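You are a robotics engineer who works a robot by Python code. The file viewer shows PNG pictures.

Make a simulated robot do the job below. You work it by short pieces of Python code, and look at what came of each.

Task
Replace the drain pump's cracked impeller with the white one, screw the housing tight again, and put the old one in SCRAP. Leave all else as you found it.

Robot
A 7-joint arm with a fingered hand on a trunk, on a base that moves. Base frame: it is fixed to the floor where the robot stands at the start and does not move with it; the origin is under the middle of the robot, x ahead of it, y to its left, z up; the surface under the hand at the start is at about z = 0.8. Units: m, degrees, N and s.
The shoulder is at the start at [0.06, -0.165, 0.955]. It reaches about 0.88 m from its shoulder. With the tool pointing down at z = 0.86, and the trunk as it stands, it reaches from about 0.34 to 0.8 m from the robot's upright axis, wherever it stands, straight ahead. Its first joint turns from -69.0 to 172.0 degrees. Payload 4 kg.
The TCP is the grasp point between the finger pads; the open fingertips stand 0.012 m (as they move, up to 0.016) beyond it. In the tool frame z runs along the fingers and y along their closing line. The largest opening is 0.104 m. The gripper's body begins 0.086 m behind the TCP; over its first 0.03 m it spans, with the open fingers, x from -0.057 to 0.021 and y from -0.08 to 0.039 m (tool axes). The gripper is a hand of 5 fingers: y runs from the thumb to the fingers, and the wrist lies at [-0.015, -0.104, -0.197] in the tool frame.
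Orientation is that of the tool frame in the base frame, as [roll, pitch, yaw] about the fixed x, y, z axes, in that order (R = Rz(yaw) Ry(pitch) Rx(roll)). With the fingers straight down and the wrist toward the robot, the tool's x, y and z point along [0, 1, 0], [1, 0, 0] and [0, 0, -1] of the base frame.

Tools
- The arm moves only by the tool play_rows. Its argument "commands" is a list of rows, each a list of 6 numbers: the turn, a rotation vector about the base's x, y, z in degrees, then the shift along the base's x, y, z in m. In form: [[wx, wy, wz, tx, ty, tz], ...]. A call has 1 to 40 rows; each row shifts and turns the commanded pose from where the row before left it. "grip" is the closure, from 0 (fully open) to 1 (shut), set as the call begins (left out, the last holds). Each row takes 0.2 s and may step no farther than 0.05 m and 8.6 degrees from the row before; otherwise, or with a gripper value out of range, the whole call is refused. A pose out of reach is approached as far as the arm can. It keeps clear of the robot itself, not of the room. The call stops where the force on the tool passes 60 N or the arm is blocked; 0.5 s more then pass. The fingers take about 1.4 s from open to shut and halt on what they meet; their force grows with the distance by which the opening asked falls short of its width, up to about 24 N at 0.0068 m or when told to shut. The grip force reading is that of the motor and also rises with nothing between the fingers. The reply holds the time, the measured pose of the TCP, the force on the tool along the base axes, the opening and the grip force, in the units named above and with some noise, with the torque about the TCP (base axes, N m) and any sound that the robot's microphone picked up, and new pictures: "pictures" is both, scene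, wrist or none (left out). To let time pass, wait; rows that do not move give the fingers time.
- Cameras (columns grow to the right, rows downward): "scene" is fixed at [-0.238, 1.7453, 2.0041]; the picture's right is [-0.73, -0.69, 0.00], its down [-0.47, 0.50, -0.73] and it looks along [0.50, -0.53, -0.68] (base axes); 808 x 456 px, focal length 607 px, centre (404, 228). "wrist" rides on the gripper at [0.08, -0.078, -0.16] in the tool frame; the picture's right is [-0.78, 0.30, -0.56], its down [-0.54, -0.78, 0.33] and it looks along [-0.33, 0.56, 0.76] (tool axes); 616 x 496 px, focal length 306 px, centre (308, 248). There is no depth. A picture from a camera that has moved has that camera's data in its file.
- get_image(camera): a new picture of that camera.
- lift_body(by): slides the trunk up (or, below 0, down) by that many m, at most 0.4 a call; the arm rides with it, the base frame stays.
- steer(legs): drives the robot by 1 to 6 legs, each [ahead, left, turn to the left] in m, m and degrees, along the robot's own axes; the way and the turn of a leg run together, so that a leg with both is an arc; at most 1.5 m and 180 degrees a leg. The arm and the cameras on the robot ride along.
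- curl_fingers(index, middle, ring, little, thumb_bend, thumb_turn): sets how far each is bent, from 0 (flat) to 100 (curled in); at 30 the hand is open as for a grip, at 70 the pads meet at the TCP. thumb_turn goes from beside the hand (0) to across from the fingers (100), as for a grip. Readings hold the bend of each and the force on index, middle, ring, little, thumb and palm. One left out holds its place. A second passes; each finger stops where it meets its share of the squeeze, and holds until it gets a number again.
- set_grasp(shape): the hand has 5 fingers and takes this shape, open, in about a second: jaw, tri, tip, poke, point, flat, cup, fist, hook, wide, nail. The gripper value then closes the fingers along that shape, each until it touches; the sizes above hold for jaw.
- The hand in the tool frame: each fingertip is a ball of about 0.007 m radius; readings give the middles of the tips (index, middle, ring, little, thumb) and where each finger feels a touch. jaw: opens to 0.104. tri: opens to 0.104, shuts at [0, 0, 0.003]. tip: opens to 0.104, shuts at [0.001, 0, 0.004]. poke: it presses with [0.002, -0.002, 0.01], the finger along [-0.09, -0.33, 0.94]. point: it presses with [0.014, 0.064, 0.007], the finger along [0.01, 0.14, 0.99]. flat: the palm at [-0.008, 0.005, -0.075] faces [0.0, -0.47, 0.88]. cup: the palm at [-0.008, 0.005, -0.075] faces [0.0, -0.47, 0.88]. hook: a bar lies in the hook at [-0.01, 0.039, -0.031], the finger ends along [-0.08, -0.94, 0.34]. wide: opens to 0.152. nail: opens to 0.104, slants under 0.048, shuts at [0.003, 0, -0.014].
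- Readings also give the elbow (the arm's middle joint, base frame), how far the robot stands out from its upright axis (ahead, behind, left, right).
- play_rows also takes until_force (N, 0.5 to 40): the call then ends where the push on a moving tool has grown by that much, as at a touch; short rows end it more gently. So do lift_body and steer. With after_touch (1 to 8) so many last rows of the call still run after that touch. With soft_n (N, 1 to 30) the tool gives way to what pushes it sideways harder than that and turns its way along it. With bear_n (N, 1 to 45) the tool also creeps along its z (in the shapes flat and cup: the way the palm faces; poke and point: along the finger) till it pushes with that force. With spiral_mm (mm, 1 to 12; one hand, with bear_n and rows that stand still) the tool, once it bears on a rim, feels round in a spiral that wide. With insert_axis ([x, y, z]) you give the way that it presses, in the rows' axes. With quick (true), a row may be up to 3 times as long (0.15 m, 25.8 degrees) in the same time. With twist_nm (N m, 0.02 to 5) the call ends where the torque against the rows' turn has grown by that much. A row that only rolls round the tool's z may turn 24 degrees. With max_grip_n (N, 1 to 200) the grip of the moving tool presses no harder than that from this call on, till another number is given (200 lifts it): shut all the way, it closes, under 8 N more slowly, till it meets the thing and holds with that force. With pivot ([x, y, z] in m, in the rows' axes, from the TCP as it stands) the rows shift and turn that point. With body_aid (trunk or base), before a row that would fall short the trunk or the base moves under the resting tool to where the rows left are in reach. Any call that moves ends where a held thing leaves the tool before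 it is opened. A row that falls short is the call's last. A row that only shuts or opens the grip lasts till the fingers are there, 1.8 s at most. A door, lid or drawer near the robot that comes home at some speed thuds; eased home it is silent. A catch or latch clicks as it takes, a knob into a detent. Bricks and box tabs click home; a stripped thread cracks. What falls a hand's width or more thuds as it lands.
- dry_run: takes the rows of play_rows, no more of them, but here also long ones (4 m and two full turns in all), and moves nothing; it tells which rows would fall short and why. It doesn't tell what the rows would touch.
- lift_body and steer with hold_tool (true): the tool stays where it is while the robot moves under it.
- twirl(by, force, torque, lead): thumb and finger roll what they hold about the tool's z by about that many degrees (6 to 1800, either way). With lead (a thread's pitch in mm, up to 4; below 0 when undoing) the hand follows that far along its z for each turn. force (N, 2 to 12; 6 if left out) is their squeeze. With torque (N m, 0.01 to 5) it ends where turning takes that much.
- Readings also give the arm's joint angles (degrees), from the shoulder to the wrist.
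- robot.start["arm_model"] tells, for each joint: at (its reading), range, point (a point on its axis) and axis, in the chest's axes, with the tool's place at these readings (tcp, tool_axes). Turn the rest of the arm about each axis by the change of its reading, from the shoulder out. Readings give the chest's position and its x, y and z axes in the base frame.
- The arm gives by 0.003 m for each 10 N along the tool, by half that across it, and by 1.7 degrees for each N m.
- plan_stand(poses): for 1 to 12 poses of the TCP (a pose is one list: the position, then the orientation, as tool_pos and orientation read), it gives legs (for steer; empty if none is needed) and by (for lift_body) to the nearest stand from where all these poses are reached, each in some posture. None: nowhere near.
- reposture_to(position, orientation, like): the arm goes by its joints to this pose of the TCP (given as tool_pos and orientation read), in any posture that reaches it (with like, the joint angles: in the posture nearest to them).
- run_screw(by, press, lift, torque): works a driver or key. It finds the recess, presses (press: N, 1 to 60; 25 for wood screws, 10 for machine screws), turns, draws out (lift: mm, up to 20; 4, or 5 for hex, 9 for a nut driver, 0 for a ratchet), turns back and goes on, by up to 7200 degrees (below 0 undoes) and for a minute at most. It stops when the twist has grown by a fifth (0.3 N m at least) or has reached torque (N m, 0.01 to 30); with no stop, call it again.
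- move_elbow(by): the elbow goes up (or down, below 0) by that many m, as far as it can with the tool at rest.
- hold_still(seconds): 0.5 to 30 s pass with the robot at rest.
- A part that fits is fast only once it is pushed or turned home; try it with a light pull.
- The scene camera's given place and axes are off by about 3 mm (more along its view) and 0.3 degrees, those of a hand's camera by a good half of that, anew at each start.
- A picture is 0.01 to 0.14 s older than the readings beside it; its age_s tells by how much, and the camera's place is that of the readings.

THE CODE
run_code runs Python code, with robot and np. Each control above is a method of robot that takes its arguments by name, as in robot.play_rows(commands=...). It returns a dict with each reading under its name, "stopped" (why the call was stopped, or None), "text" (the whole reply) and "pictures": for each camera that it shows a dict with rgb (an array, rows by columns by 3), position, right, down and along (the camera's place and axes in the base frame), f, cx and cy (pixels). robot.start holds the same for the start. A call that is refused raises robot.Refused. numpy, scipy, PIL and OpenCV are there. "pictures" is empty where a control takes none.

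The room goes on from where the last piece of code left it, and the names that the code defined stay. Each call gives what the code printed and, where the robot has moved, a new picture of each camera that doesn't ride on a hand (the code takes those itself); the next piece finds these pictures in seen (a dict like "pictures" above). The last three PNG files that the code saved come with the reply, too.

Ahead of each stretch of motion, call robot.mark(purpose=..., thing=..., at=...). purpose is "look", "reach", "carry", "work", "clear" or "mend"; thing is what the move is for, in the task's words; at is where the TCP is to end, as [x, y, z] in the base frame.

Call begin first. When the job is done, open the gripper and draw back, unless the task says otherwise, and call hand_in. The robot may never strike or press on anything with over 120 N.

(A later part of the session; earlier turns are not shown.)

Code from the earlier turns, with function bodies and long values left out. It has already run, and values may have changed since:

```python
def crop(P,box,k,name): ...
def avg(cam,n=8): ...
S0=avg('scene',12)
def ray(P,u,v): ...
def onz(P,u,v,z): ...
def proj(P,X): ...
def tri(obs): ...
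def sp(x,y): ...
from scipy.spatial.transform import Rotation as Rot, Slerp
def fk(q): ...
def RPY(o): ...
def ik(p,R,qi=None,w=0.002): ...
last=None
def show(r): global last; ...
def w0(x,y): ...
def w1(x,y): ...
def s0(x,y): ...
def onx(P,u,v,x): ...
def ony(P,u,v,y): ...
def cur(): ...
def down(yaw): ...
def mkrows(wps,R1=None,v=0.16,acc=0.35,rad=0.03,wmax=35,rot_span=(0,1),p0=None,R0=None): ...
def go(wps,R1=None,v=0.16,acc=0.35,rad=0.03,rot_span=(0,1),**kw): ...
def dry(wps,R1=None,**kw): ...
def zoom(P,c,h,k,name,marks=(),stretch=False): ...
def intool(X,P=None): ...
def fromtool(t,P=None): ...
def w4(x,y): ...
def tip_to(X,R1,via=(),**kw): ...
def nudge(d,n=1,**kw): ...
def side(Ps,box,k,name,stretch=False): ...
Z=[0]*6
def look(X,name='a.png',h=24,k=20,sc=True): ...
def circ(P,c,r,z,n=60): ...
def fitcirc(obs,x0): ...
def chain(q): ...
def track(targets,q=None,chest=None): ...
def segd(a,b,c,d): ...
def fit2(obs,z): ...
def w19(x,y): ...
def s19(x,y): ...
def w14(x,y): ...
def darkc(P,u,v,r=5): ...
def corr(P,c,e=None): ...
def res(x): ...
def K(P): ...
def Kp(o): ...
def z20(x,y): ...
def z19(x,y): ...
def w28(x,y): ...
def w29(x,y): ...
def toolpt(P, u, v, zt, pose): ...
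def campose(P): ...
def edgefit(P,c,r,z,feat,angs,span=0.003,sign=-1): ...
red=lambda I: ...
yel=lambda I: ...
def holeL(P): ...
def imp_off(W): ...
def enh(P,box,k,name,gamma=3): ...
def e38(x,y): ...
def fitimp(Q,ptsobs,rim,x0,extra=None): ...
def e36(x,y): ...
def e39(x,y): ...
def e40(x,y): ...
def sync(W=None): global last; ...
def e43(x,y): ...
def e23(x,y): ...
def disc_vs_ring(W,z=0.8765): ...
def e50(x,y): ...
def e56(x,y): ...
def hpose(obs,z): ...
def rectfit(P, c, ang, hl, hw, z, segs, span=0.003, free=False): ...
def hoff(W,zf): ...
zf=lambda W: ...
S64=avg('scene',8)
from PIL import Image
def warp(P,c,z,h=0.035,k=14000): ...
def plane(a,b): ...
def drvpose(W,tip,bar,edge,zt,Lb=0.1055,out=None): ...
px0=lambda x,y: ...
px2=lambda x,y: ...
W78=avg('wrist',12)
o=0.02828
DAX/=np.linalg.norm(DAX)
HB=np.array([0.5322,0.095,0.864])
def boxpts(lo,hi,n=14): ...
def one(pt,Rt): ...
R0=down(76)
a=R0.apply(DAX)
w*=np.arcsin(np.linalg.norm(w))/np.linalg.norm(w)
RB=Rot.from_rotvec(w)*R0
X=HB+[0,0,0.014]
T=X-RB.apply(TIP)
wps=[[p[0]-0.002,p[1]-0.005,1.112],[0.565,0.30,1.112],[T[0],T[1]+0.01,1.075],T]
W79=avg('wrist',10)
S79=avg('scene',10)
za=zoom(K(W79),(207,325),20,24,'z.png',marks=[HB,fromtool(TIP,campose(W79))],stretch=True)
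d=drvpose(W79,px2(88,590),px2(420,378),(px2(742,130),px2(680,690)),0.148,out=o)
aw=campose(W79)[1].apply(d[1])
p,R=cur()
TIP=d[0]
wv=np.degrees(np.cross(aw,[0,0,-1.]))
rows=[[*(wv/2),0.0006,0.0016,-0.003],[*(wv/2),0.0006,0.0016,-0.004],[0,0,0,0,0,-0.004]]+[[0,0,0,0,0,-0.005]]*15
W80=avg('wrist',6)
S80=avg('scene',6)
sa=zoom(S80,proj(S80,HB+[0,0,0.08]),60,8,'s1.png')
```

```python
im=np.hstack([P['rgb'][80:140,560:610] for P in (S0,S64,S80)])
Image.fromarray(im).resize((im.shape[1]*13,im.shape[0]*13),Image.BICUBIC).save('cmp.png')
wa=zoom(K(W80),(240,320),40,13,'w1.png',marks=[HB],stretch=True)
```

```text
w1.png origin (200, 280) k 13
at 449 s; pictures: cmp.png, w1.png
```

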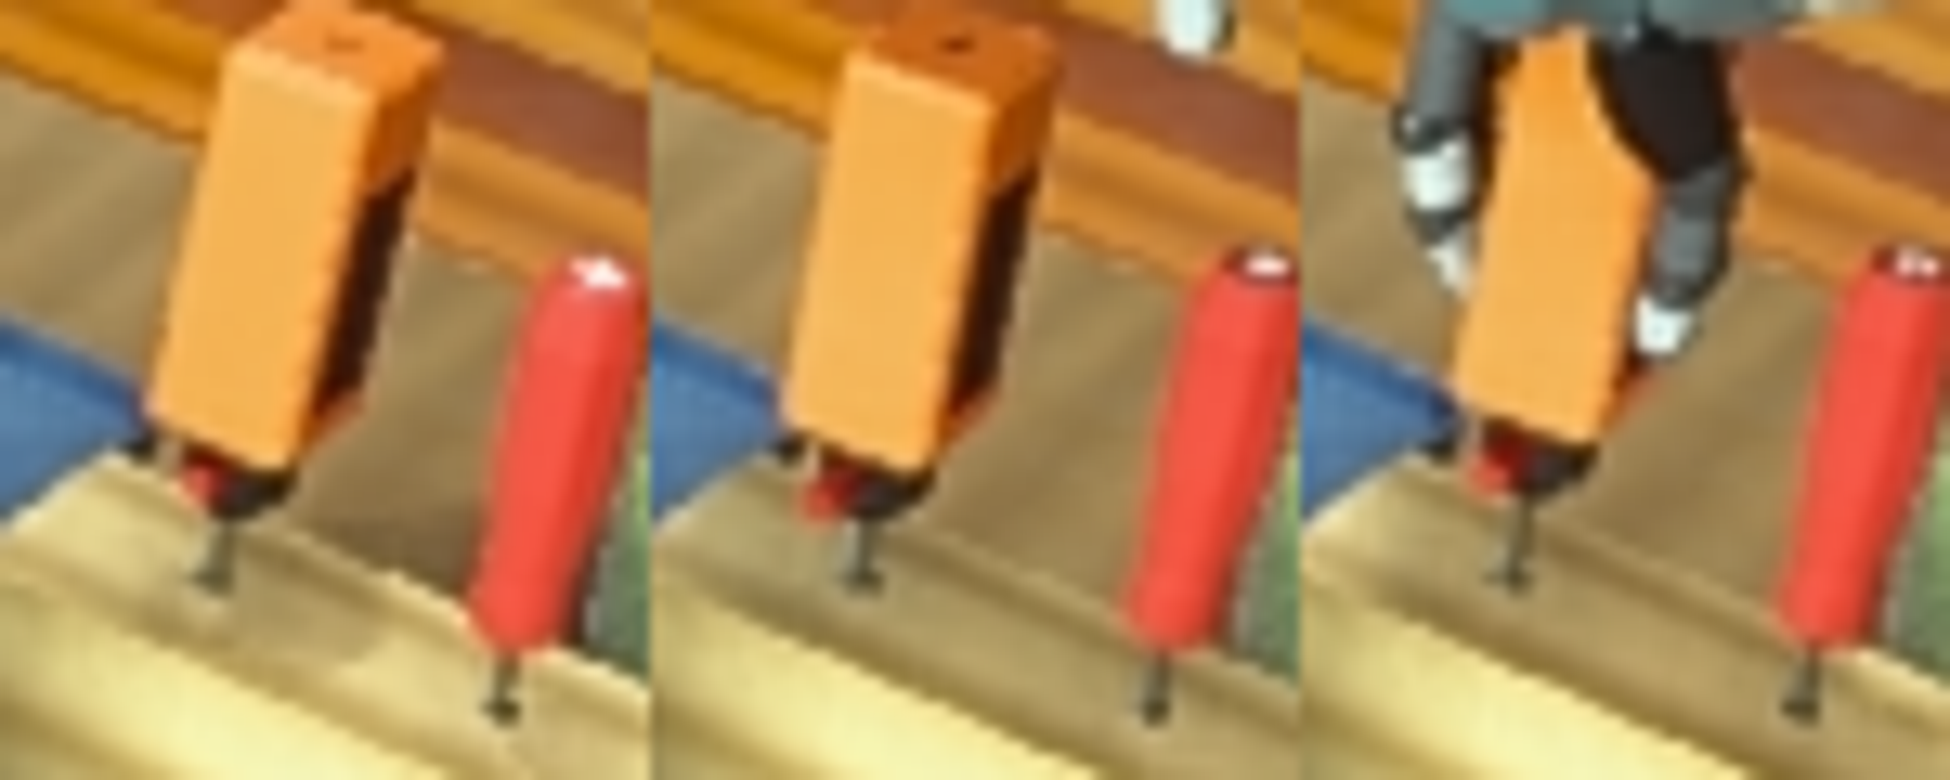

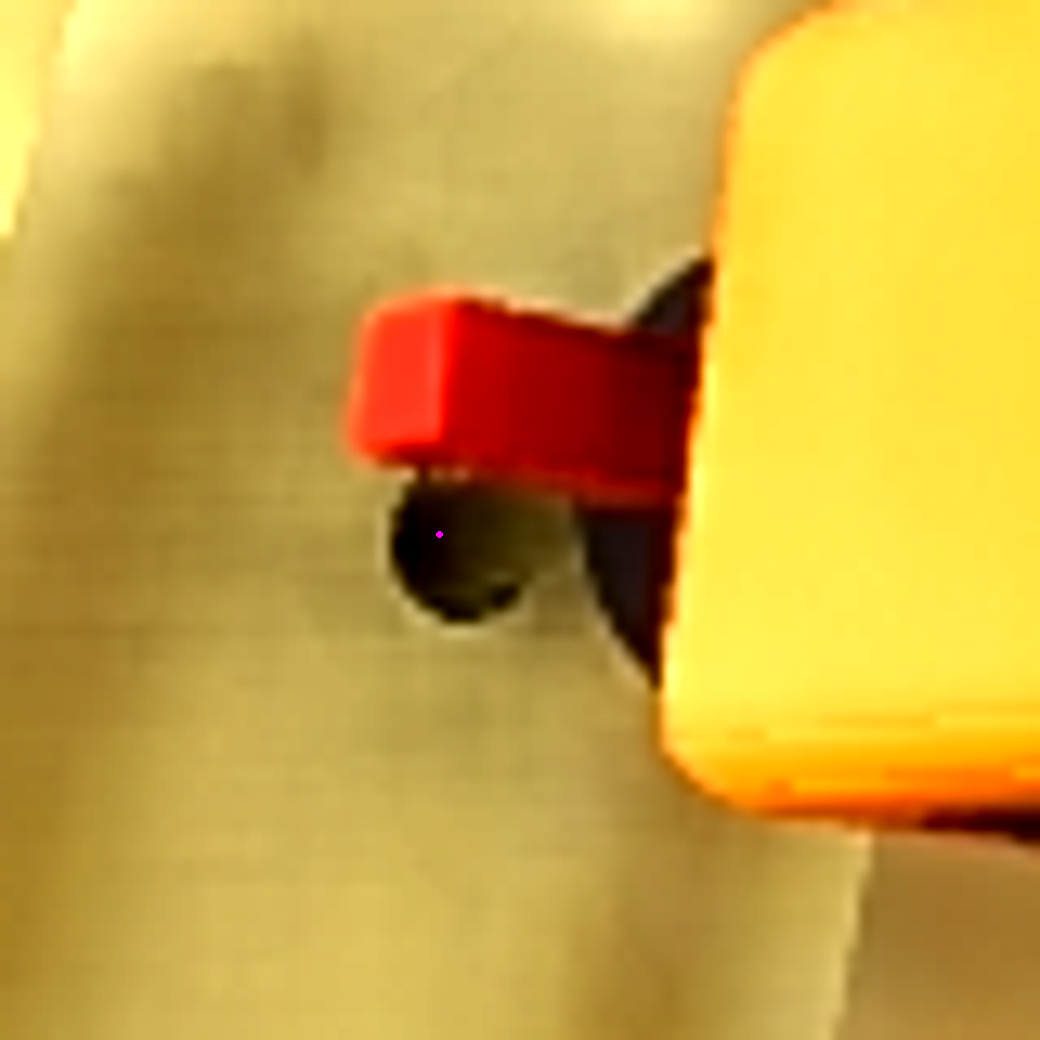

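```python
r=show(robot.play_rows(commands=[[0,0,0,0.0001,-0.0001,-0.002]]*7,until_force=7))
W81=avg('wrist',6); S81=avg('scene',6)
print(campose(W81)[0])
im=np.hstack([P['rgb'][80:140,560:610] for P in (S0,S81)])
Image.fromarray(im).resize((im.shape[1]*13,im.shape[0]*13),Image.BICUBIC).save('cmp.png')
```

```text
time_s: 450.9 | stopped: stopped in row 7: the force on the tool changed by as much as was asked; the commanded pose now lies on the row's line, as far along as the tool got | tool_pos: [0.5343, 0.0954, 0.9519] | orientation: [-179.2, 8.2, 76.0] | contact_force: [-0.7, 2.8, -0.1] | torque: [-0.03, 0.07, 0.01] | grip_width: 0.032 | grasp_force: 24.0 | finger forces: [9.8, 9.2, 3.4, 0.1, 21.8, 0.0] | joint angles: [106.7, 64.2, -96.8, 124.3, -116.4, 89.3, -109.4]
  >> touch: [[0.0058, 0.0168, 0.0038], [-0.0119, 0.0233, 0.005], [-0.0266, 0.0247, -0.0667], -, [-0.0072, -0.0236, 0.0024]]
  >> joints allow a turn about the tool's z of: [300.0, -40.0]
  >> stopped in row 7: the force on the tool changed by as much as was asked; the commanded pose now lies on the row's line, as far along as the tool got
[0.5349 0.0956 0.9517]
at 451 s; pictures: scene, cmp.png
```

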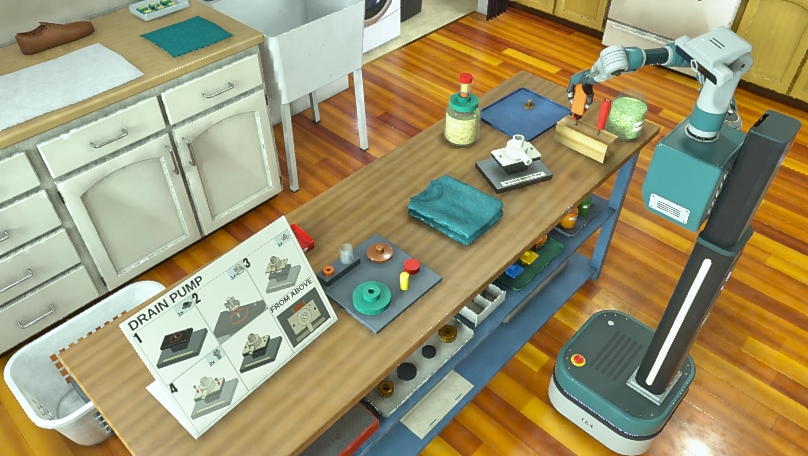

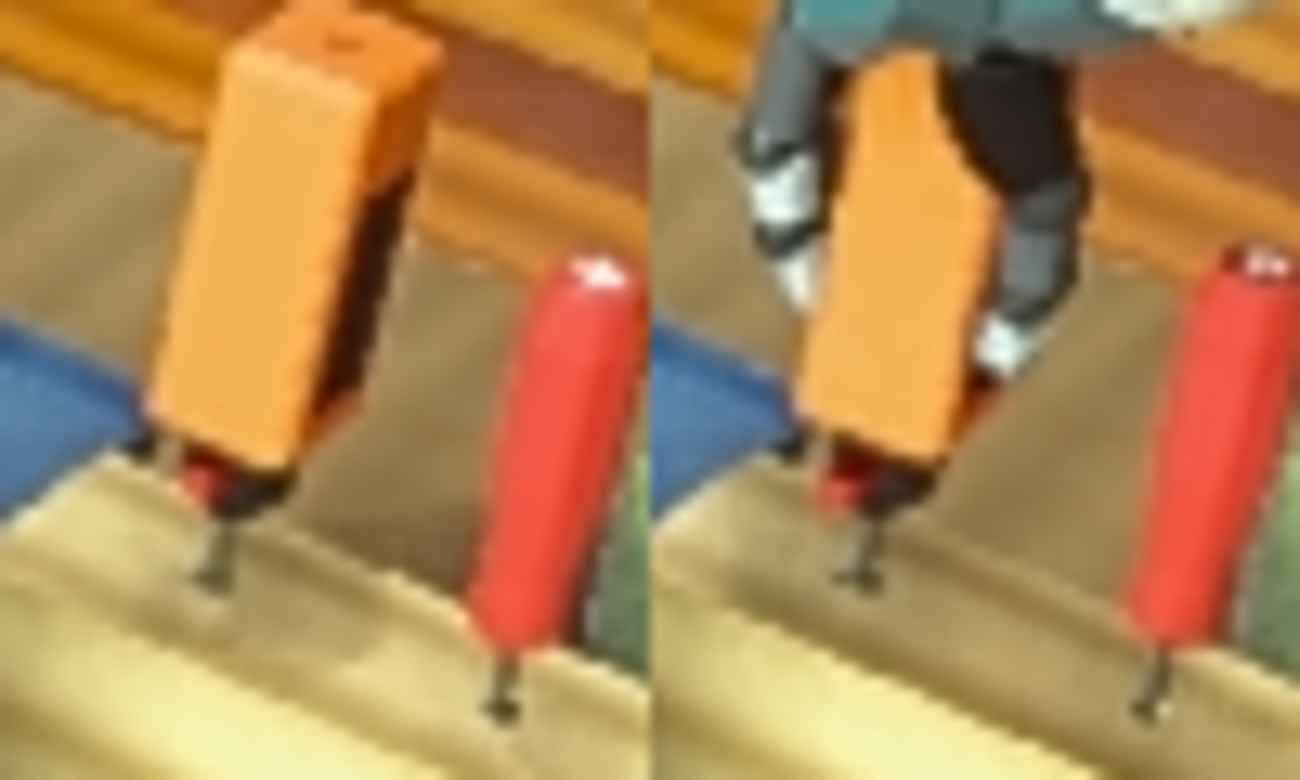

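```python
robot.mark(purpose='clear',thing='screwdriver',at=[0.534,0.099,0.985])
r=show(robot.play_rows(commands=[Z]*4+[[0,0,0,0,0.0005,0.004],[0,0,0,0,0.001,0.009],[0,0,0,0,0.0015,0.012],[0,0,0,0,0.001,0.008]],grip=0.36))
print(r['fingertips'],r['bend'])
W82=avg('wrist',8); S82=avg('scene',6)
print(campose(W82)[0])
Image.fromarray(W82['rgb']).resize((1232,992),Image.BICUBIC).save('w.png')
wa=zoom(K(W82),(230,315),40,13,'w1.png',marks=[HB,HB+[0,0.0283,0.0405]],stretch=True)
im=np.hstack([P['rgb'][70:140,560:610] for P in (S0,S82)])
Image.fromarray(im).resize((im.shape[1]*13,im.shape[0]*13),Image.BICUBIC).save('cmp.png')
```

```text
time_s: 454.0 | stopped: None | tool_pos: [0.5331, 0.0987, 0.9835] | orientation: [-179.2, 8.2, 76.0] | contact_force: [-0.1, 0.2, 0.5] | torque: [-0.03, 0.0, 0.02] | grip_width: 0.0648 | grasp_force: 0.0 | finger forces: [0.0, 0.0, 0.1, 0.0, 0.0, 0.1] | joint angles: [109.5, 63.1, -94.0, 123.2, -112.5, 92.5, -111.0]
  >> joints allow a turn about the tool's z of: [300.0, -40.0]
[[0.0057, 0.04, 0.0042], [-0.0108, 0.0407, 0.0041], [-0.0281, 0.0405, 0.0], [-0.0431, 0.0427, -0.0131], [0.0004, -0.0424, 0.0013]] [45.0, 44.0, 45.0, 44.0, 46.0, 99.0]
[0.5352 0.0987 0.985 ]
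w1.png origin (190, 275) k 13
at 454 s; pictures: scene, w.png, w1.png, cmp.png
```

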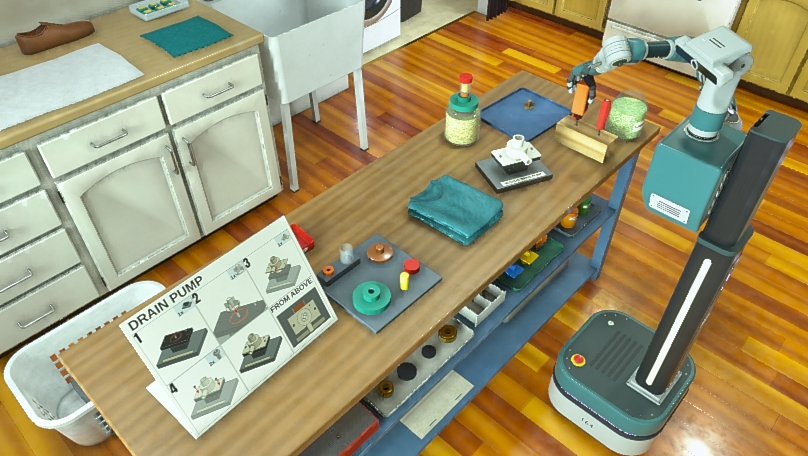

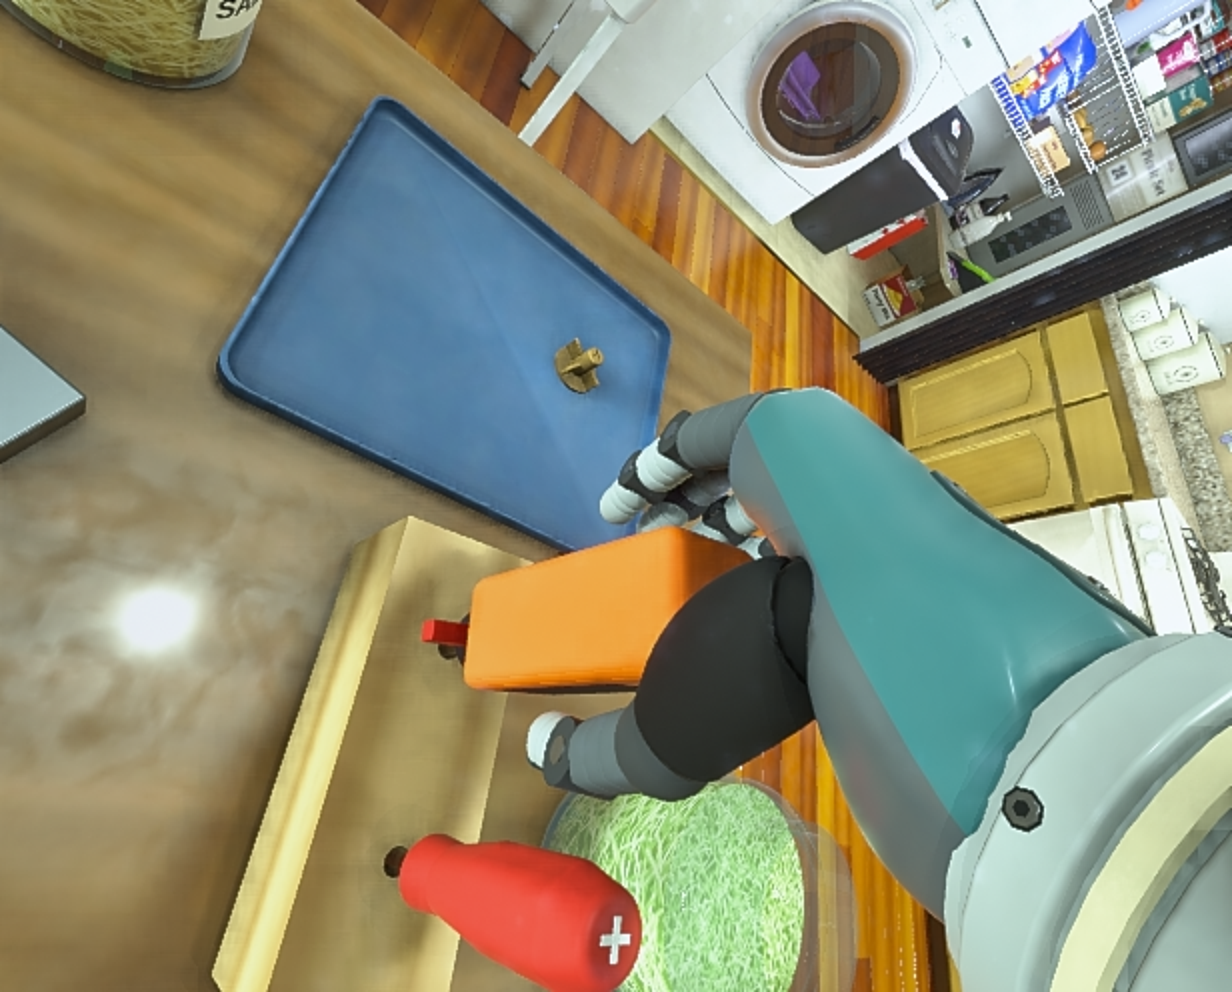

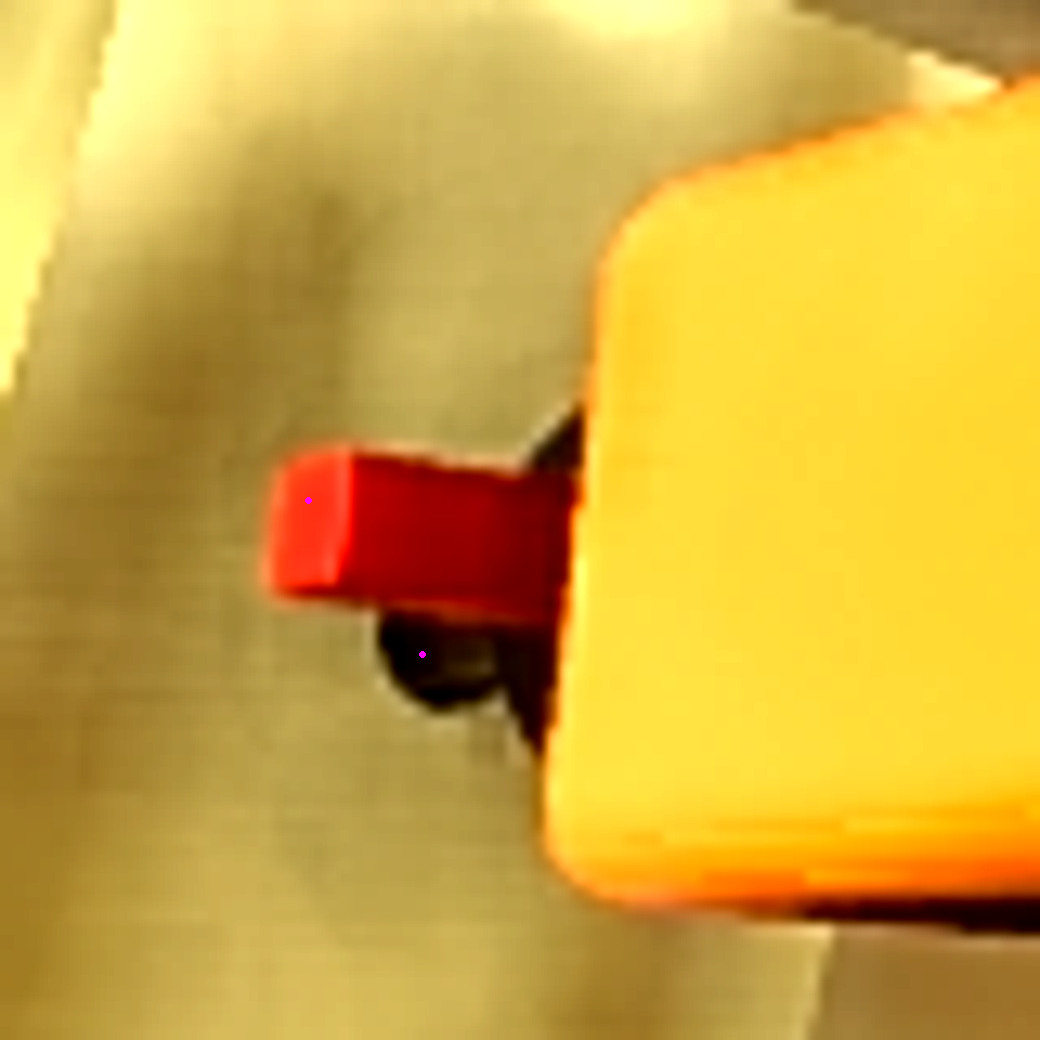

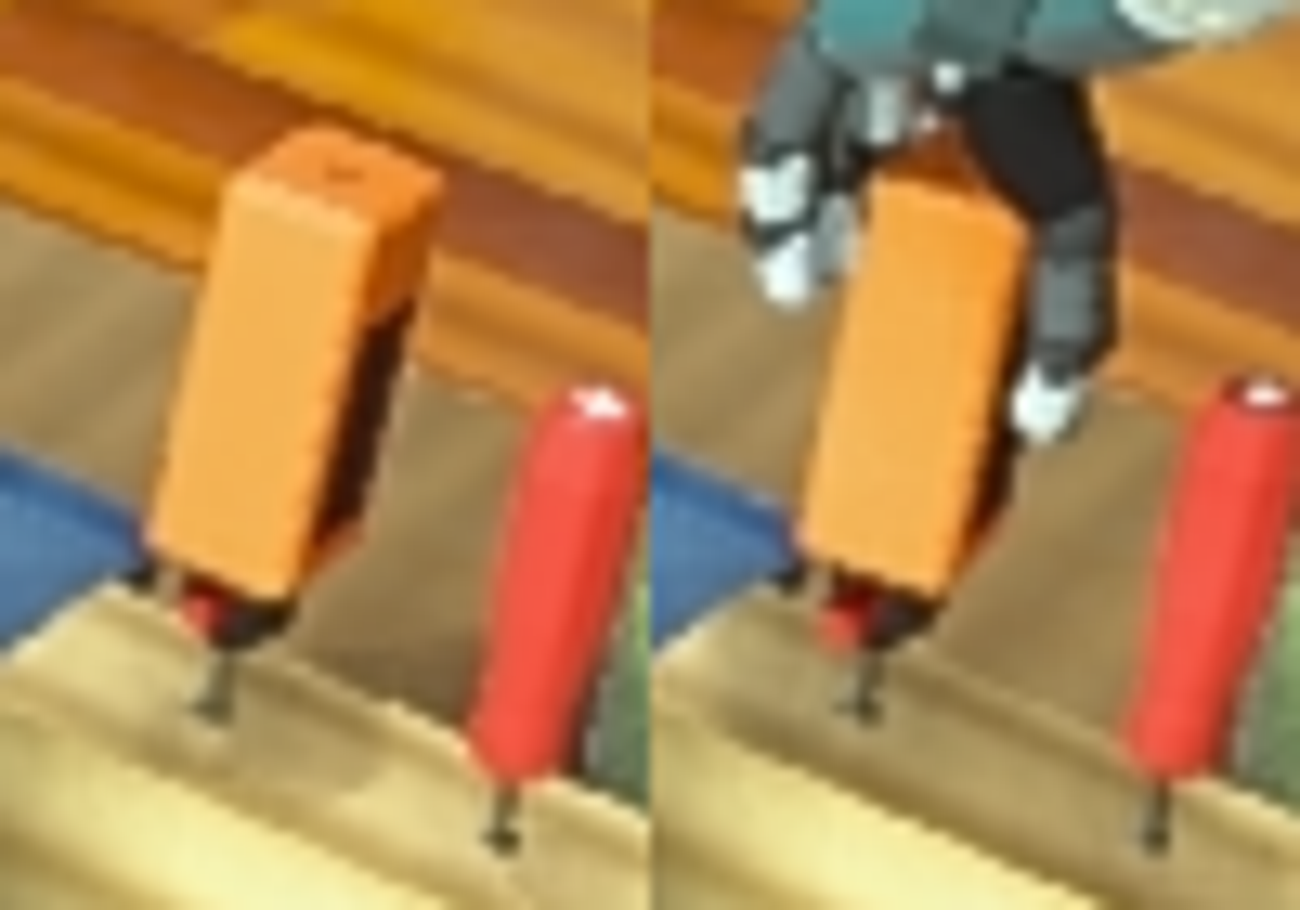

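```python
Q=K(W82); BE=onz(*wa(310,522),0.9045); e=onz(*wa(600,290),0.917)-onz(*wa(548,800),0.917); psi=np.degrees(np.arctan2(e[1],e[0])); print('bar end',BE,'heading',psi)
print('block edge',onz(Q,204,258.5,0.864),onz(Q,120,492,0.864), 'red top',onz(Q,308,470,0.993))
u=np.array([np.sin(np.radians(psi)),-np.cos(np.radians(psi)),0]); DC=BE+u*0.0283
ft=np.array(last['fingertips']); LF=ft[3]
def seg(a,b,n=6): return np.linspace(a,b,n)
HP_=[];HRr=[]
for t in ft[:4]:
    for s_ in (seg(t,[t[0]-0.001,0.055,t[2]-0.028]),seg([t[0]-0.001,0.055,t[2]-0.028],[t[0]-0.002,0.045,-0.075])): HP_+=list(s_);HRr+=[0.0085]*len(s_)
for s_ in (seg(ft[4],[0,-0.052,-0.03]),seg([0,-0.052,-0.03],[-0.002,-0.04,-0.07])): HP_+=list(s_);HRr+=[0.013]*len(s_)
for x in np.linspace(-0.058,0.024,8):
    for y in np.linspace(-0.06,0.04,10): HP_.append([x,y,-0.075+(y-0.005)*0.534]);HRr.append(0)
HP_=np.array(HP_);HRr=np.array(HRr)
def clear(pt,Rt):
    Pw=pt+Rt.apply(HP_); Pn=Pw-[DC[0],DC[1],0]
    a=np.abs(Pn@u)-0.023; b=np.abs(Pn@np.cross([0,0,1],u))-0.018; c=np.maximum(0.917-Pn[:,2],Pn[:,2]-1.026)
    d1=(np.linalg.norm(np.maximum(np.c_[a,b,c],0),axis=1)-HRr).min()
    d2=(np.hypot(np.maximum(np.hypot(Pw[:,0]-0.448,Pw[:,1]-0.098)-0.015,0),np.maximum(Pw[:,2]-0.993,0))-HRr).min()
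    d3=(np.hypot(np.maximum(Pw[:,1]-0.122,0),np.maximum(Pw[:,2]-0.864,0))-HRr).min()
    return np.round([d1,d2,d3],3)
RL=Rot.from_rotvec(np.cross([0,0,-1.],u)*np.radians(27))*down(90+psi)
ballpre=BE-u*0.016+[0,0,-0.002]; TP=ballpre-RL.apply(LF); print(TP,RL.as_euler('xyz',degrees=True))
sync(W82); p,R=cur()
wps=[[0.543,0.185,0.975],[TP[0]+0.003,TP[1]+0.012,0.905],TP]
rows=mkrows(wps,RL,0.12,0.3,0.03,rot_span=(0.05,0.7))
pp,RR=p.copy(),R
for w_ in rows:
    pp=pp+w_[3:]; RR=Rot.from_rotvec(np.radians(w_[:3]))*RR; print(pp.round(3),clear(pp,RR))
print('pushed',clear(TP+u*0.017,RL))
print(robot.dry_run(commands=rows+[[0,0,0,*(u*0.02)]])['text'])
```

```text
bar end [0.531  0.1229 0.9045] heading 7.945192877525546
block edge [0.5869 0.1291 0.864 ] [0.4106 0.1388 0.864 ] red top [0.45   0.0894 0.993 ]
[0.482  0.165  0.8713] [180.      27.      97.9452]
[0.536 0.104 0.984] [0.006 0.02  0.106]
[0.537 0.121 0.982] [0.006 0.028 0.105]
[0.539 0.143 0.98 ] [0.014 0.043 0.104]
[0.541 0.165 0.977] [0.022 0.059 0.107]
[0.534 0.181 0.964] [0.027 0.066 0.102]
[0.52  0.182 0.947] [0.024 0.059 0.086]
[0.506 0.18  0.93 ] [0.024 0.05  0.07 ]
[0.492 0.178 0.912] [0.024 0.046 0.055]
[0.484 0.172 0.892] [0.02  0.041 0.039]
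[0.482 0.167 0.877] [0.016 0.035 0.027]
[0.482 0.165 0.871] [0.017 0.033 0.023]
pushed [0.002 0.016 0.008]
every row is in reach
fingertips at the last pose, as now bent (base frame): [[0.523, 0.155, 0.865], [0.526, 0.14, 0.873], [0.527, 0.127, 0.884], [0.531, 0.12, 0.902], [0.443, 0.139, 0.87]]
at 454 s; pictures: scene
```

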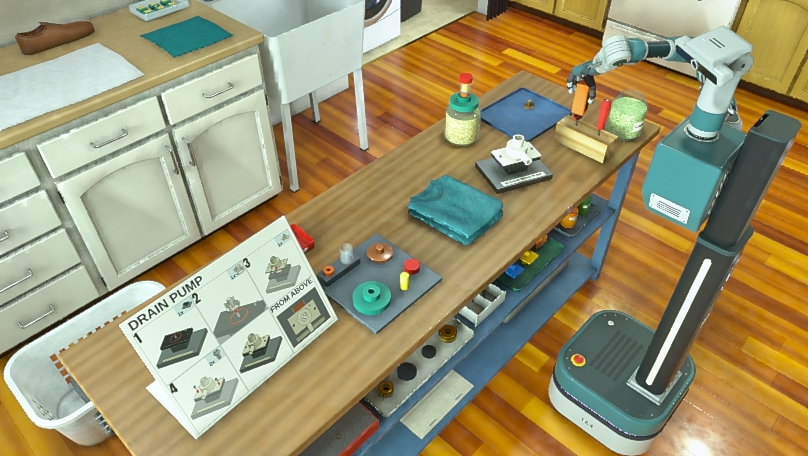

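```python
RL=Rot.from_rotvec(np.cross([0,0,-1.],u)*np.radians(27))*down(88)
ballpre=BE-u*0.016+[0,0,-0.001]; TP=ballpre-RL.apply(LF); print(TP,RL.as_euler('xyz',degrees=True))
print('pushed tips',(TP+u*0.017+RL.apply(ft)).round(3),clear(TP+u*0.017,RL))
wps=[[0.545,0.187,0.975],[TP[0]+0.003,TP[1]+0.010,0.905],TP]
rows=mkrows(wps,RL,0.12,0.3,0.03,rot_span=(0.05,0.7))
pp,RR=p.copy(),R; cl=[]
for w_ in rows:
    pp=pp+w_[3:]; RR=Rot.from_rotvec(np.radians(w_[:3]))*RR; cl.append(clear(pp,RR))
print(np.min(cl,0))
assert np.min(cl)>0.004
robot.mark(purpose='reach',thing="screwdriver's direction bar",at=list(TP))
r=show(robot.play_rows(commands=rows))
W83=avg('wrist',8); S83=avg('scene',6)
ps=campose(W83); LB=fromtool(np.array(r['fingertips'])[3],ps); print(ps[0],LB,LB-BE)
Image.fromarray(W83['rgb']).resize((1232,992),Image.BICUBIC).save('w.png')
wa=zoom(K(W83),proj(K(W83),BE),45,12,'w1.png',marks=[BE,LB],stretch=True)
sa=zoom(S83,proj(S83,BE),45,12,'s1.png',marks=[BE,LB])
```

```text
[0.4892 0.172  0.8692] [174.971   26.5622  86.8122]
pushed tips [[0.532 0.158 0.866]
 [0.532 0.143 0.874]
 [0.531 0.129 0.885]
 [0.531 0.122 0.904]
 [0.449 0.156 0.865]] [0.    0.03  0.014]
[0.006 0.02  0.024]
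time_s: 456.6 | stopped: None | tool_pos: [0.4873, 0.1715, 0.8702] | orientation: [175.3, 26.5, 86.8] | contact_force: [0.1, -0.1, -0.2] | torque: [-0.01, 0.01, 0.0] | grip_width: 0.0648 | grasp_force: 0.1 | finger forces: [0.1, 0.1, 0.1, 0.1, 0.0, 0.0] | joint angles: [99.7, 45.2, -109.7, 136.1, -135.6, 101.8, -96.0]
  >> joints allow a turn about the tool's z of: [280.0, -60.0]
[0.4883 0.1707 0.8688] [0.528  0.1372 0.9028] [-0.003   0.0143 -0.0017]
w1.png origin (342, 241) k 12
s1.png origin (528, 73) k 12
at 457 s; pictures: scene, w.png, w1.png, s1.png
```

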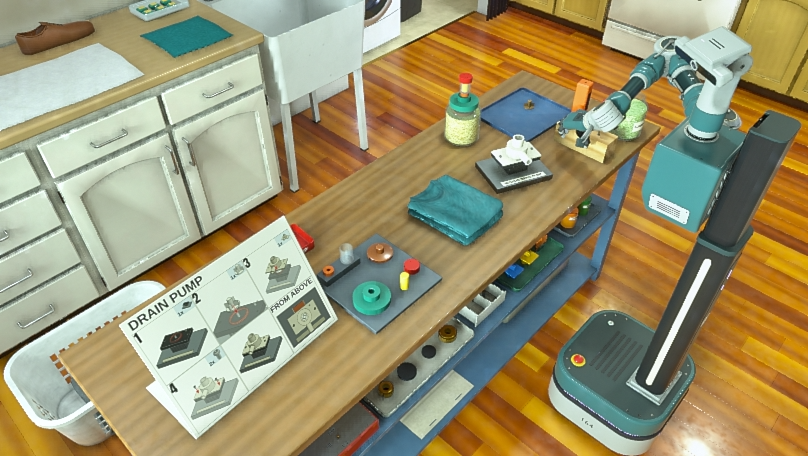

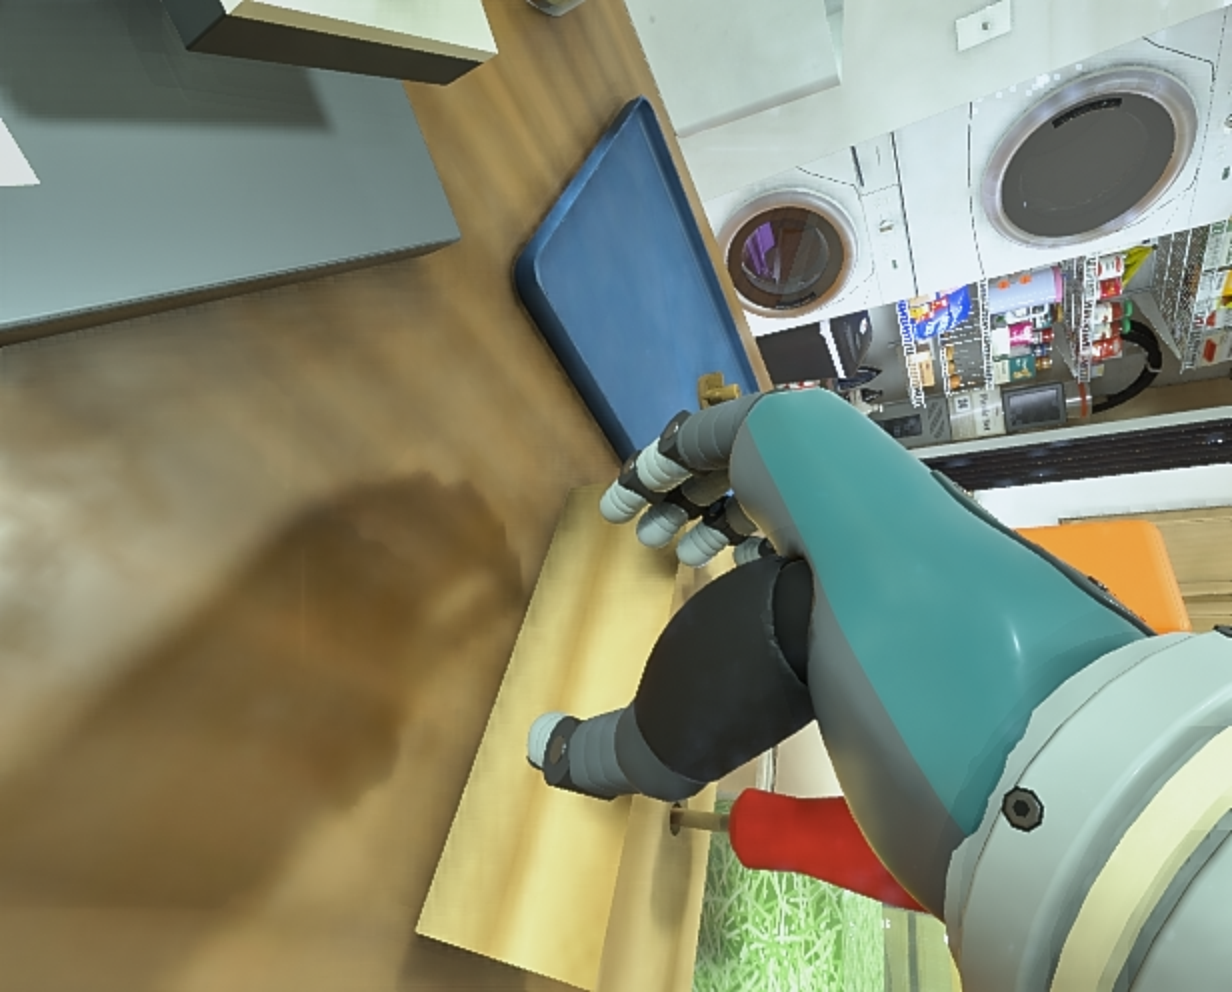

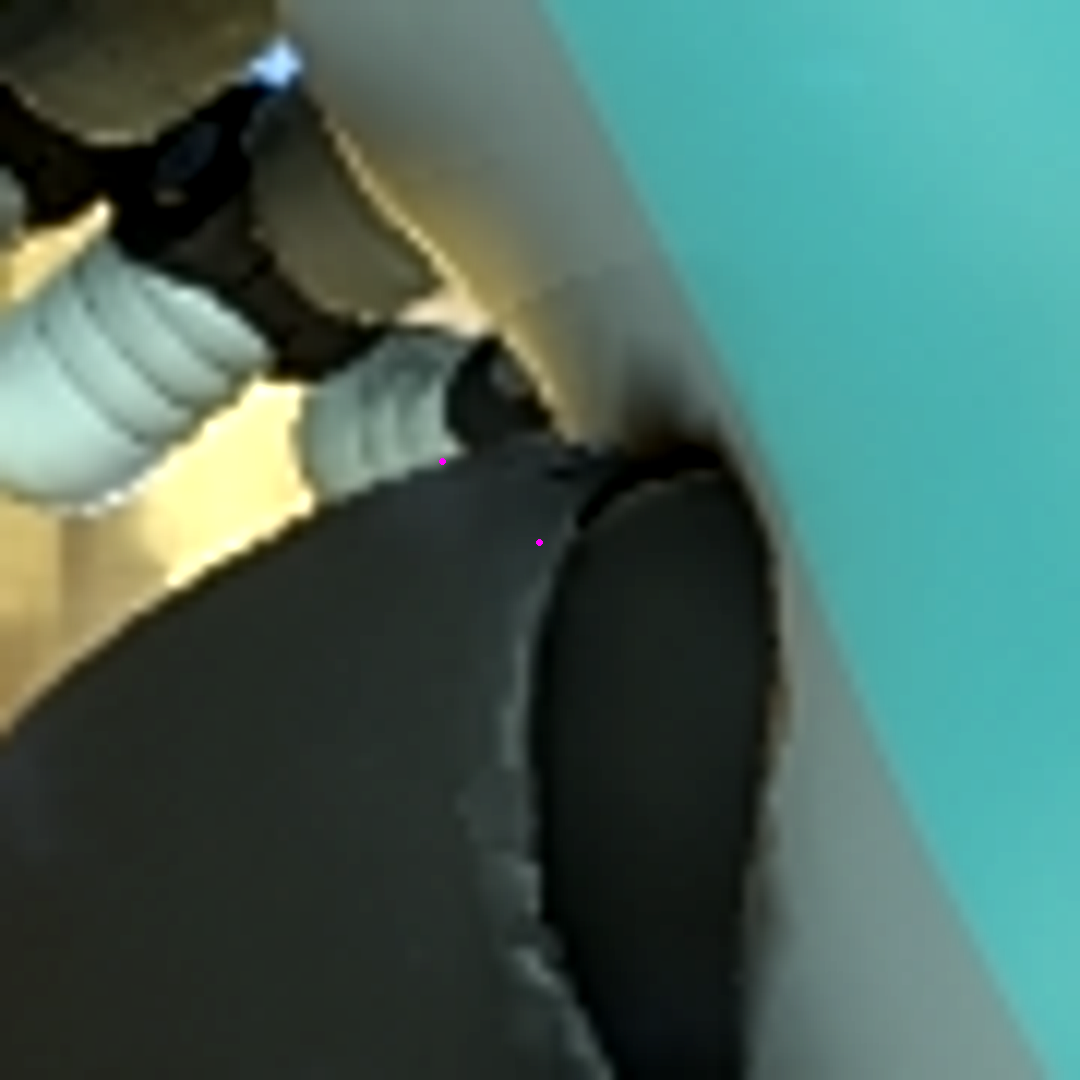

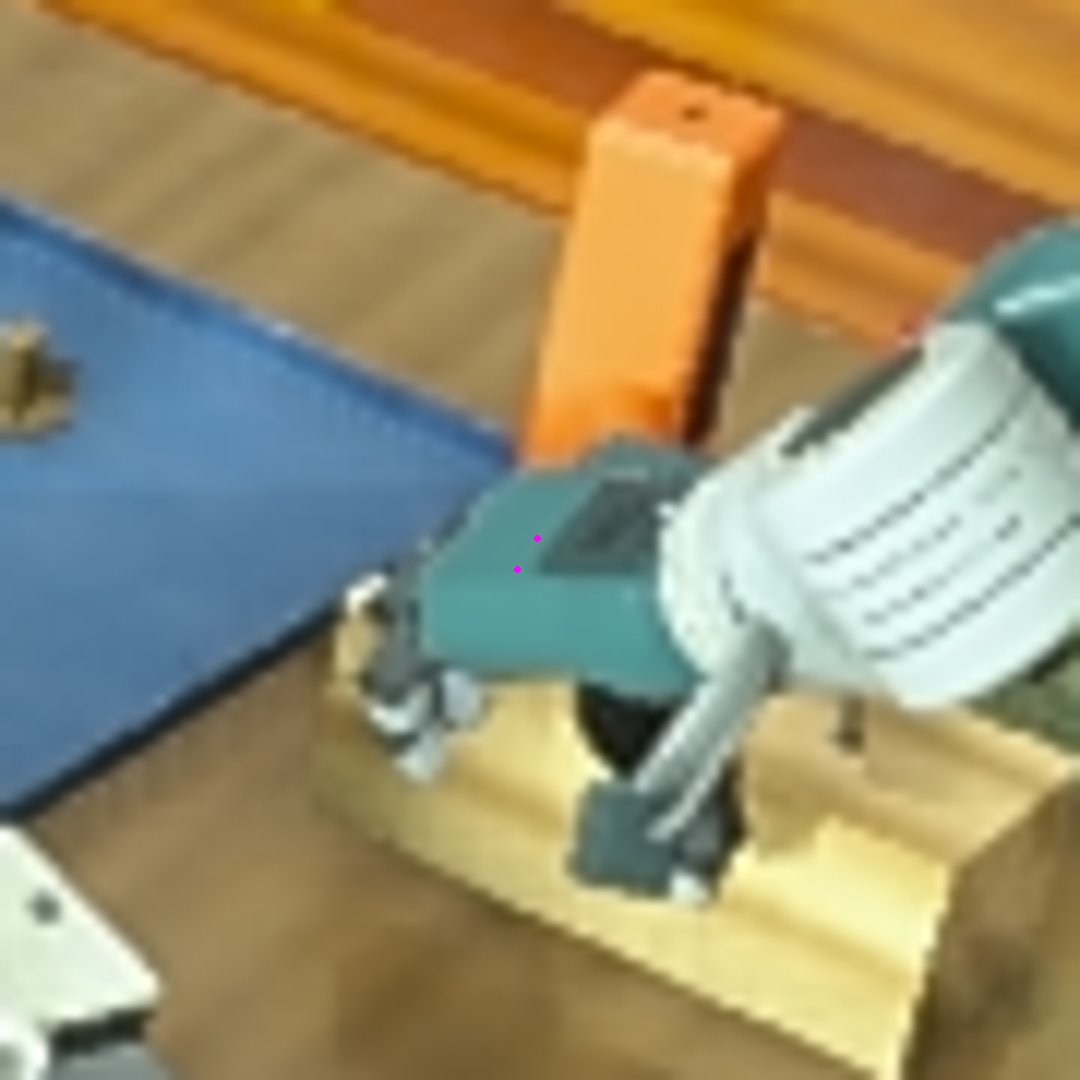

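```python
robot.mark(purpose='work',thing="screwdriver's direction bar",at=list(ps[0]+u*0.017))
st=u*0.0017+[0.0001,0,0.0001]
r=show(robot.play_rows(commands=[[0,0,0,*st]]*10,until_force=5))
W84=avg('wrist',4); S84=avg('scene',6)
ps=campose(W84); LB=fromtool(np.array(r['fingertips'])[3],ps); print(ps[0],LB,LB-BE,(LB-BE)@u+0.007)
sa=zoom(S84,proj(S84,BE),45,12,'s1.png',marks=[BE,LB])
```

```text
time_s: 459.2 | stopped: None | tool_pos: [0.4914, 0.1556, 0.87] | orientation: [175.3, 26.5, 87.0] | contact_force: [0.3, 2.9, -0.4] | torque: [-0.11, -0.03, 0.12] | grip_width: 0.0648 | grasp_force: 0.0 | finger forces: [0.1, 0.0, 0.0, 2.7, 0.1, 0.0] | joint angles: [100.4, 48.6, -110.4, 136.4, -136.8, 99.7, -98.7]
  >> touch: [-, -, -, [-0.0472, 0.0416, -0.0133], -]
  >> joints allow a turn about the tool's z of: [290.0, -60.0]
[0.4907 0.1561 0.8709] [0.53   0.1233 0.9038] [-0.001   0.0004 -0.0007] 0.006442162577825535
s1.png origin (528, 73) k 12
at 459 s; pictures: scene, s1.png
```

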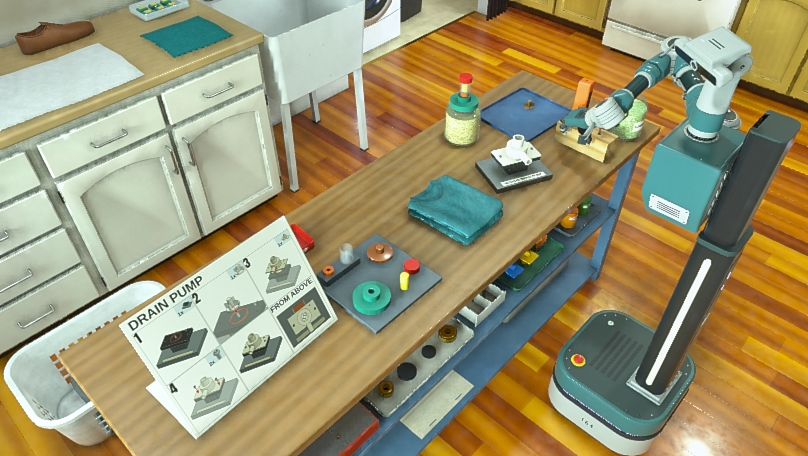

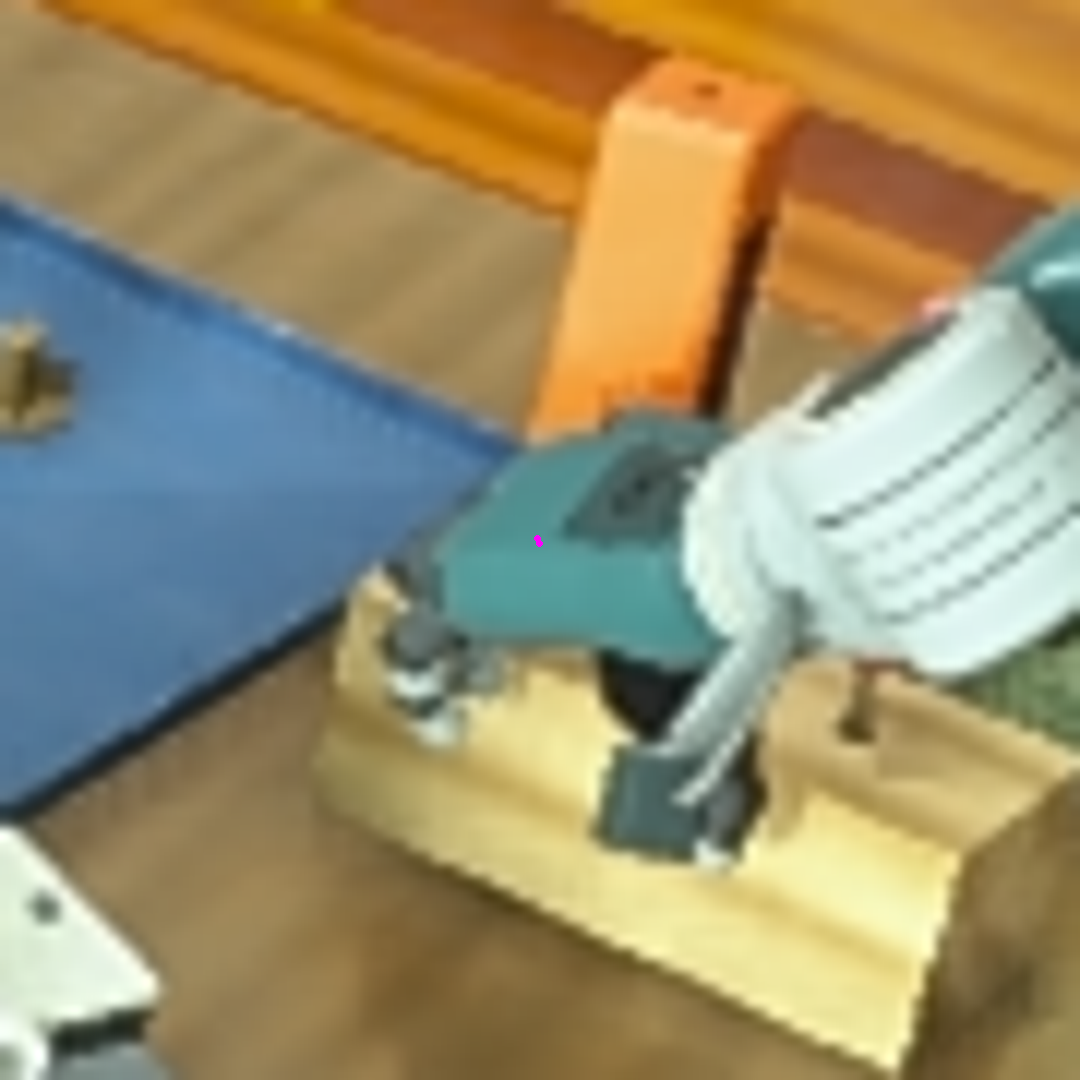

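```python
st=u*0.0012
r=show(robot.play_rows(commands=[[0,0,0,*st]]*6,until_force=2.5))
W85=avg('wrist',4); S85=avg('scene',6)
ps=campose(W85); LB=fromtool(np.array(r['fingertips'])[3],ps); print(ps[0],LB,LB-BE,(LB-BE)@u+0.007)
sa=zoom(S85,proj(S85,BE),45,12,'s1.png',marks=[BE,LB])
```

```text
time_s: 460.9 | stopped: None | tool_pos: [0.493, 0.1481, 0.8701] | orientation: [175.5, 26.6, 87.0] | contact_force: [-0.9, 1.8, -0.5] | torque: [-0.07, 0.01, 0.06] | grip_width: 0.0648 | grasp_force: 0.1 | finger forces: [0.0, 0.0, 0.0, 2.2, 0.0, 0.0] | joint angles: [100.6, 50.1, -110.7, 136.3, -137.3, 98.9, -99.7]
  >> touch: [-, -, -, [-0.0481, 0.042, -0.0179], -]
  >> joints allow a turn about the tool's z of: [290.0, -60.0]
[0.4923 0.1479 0.8691] [0.5333 0.1149 0.903 ] [ 0.0023 -0.008  -0.0015] 0.015242985801423449
s1.png origin (528, 73) k 12
at 461 s; pictures: scene, s1.png
```

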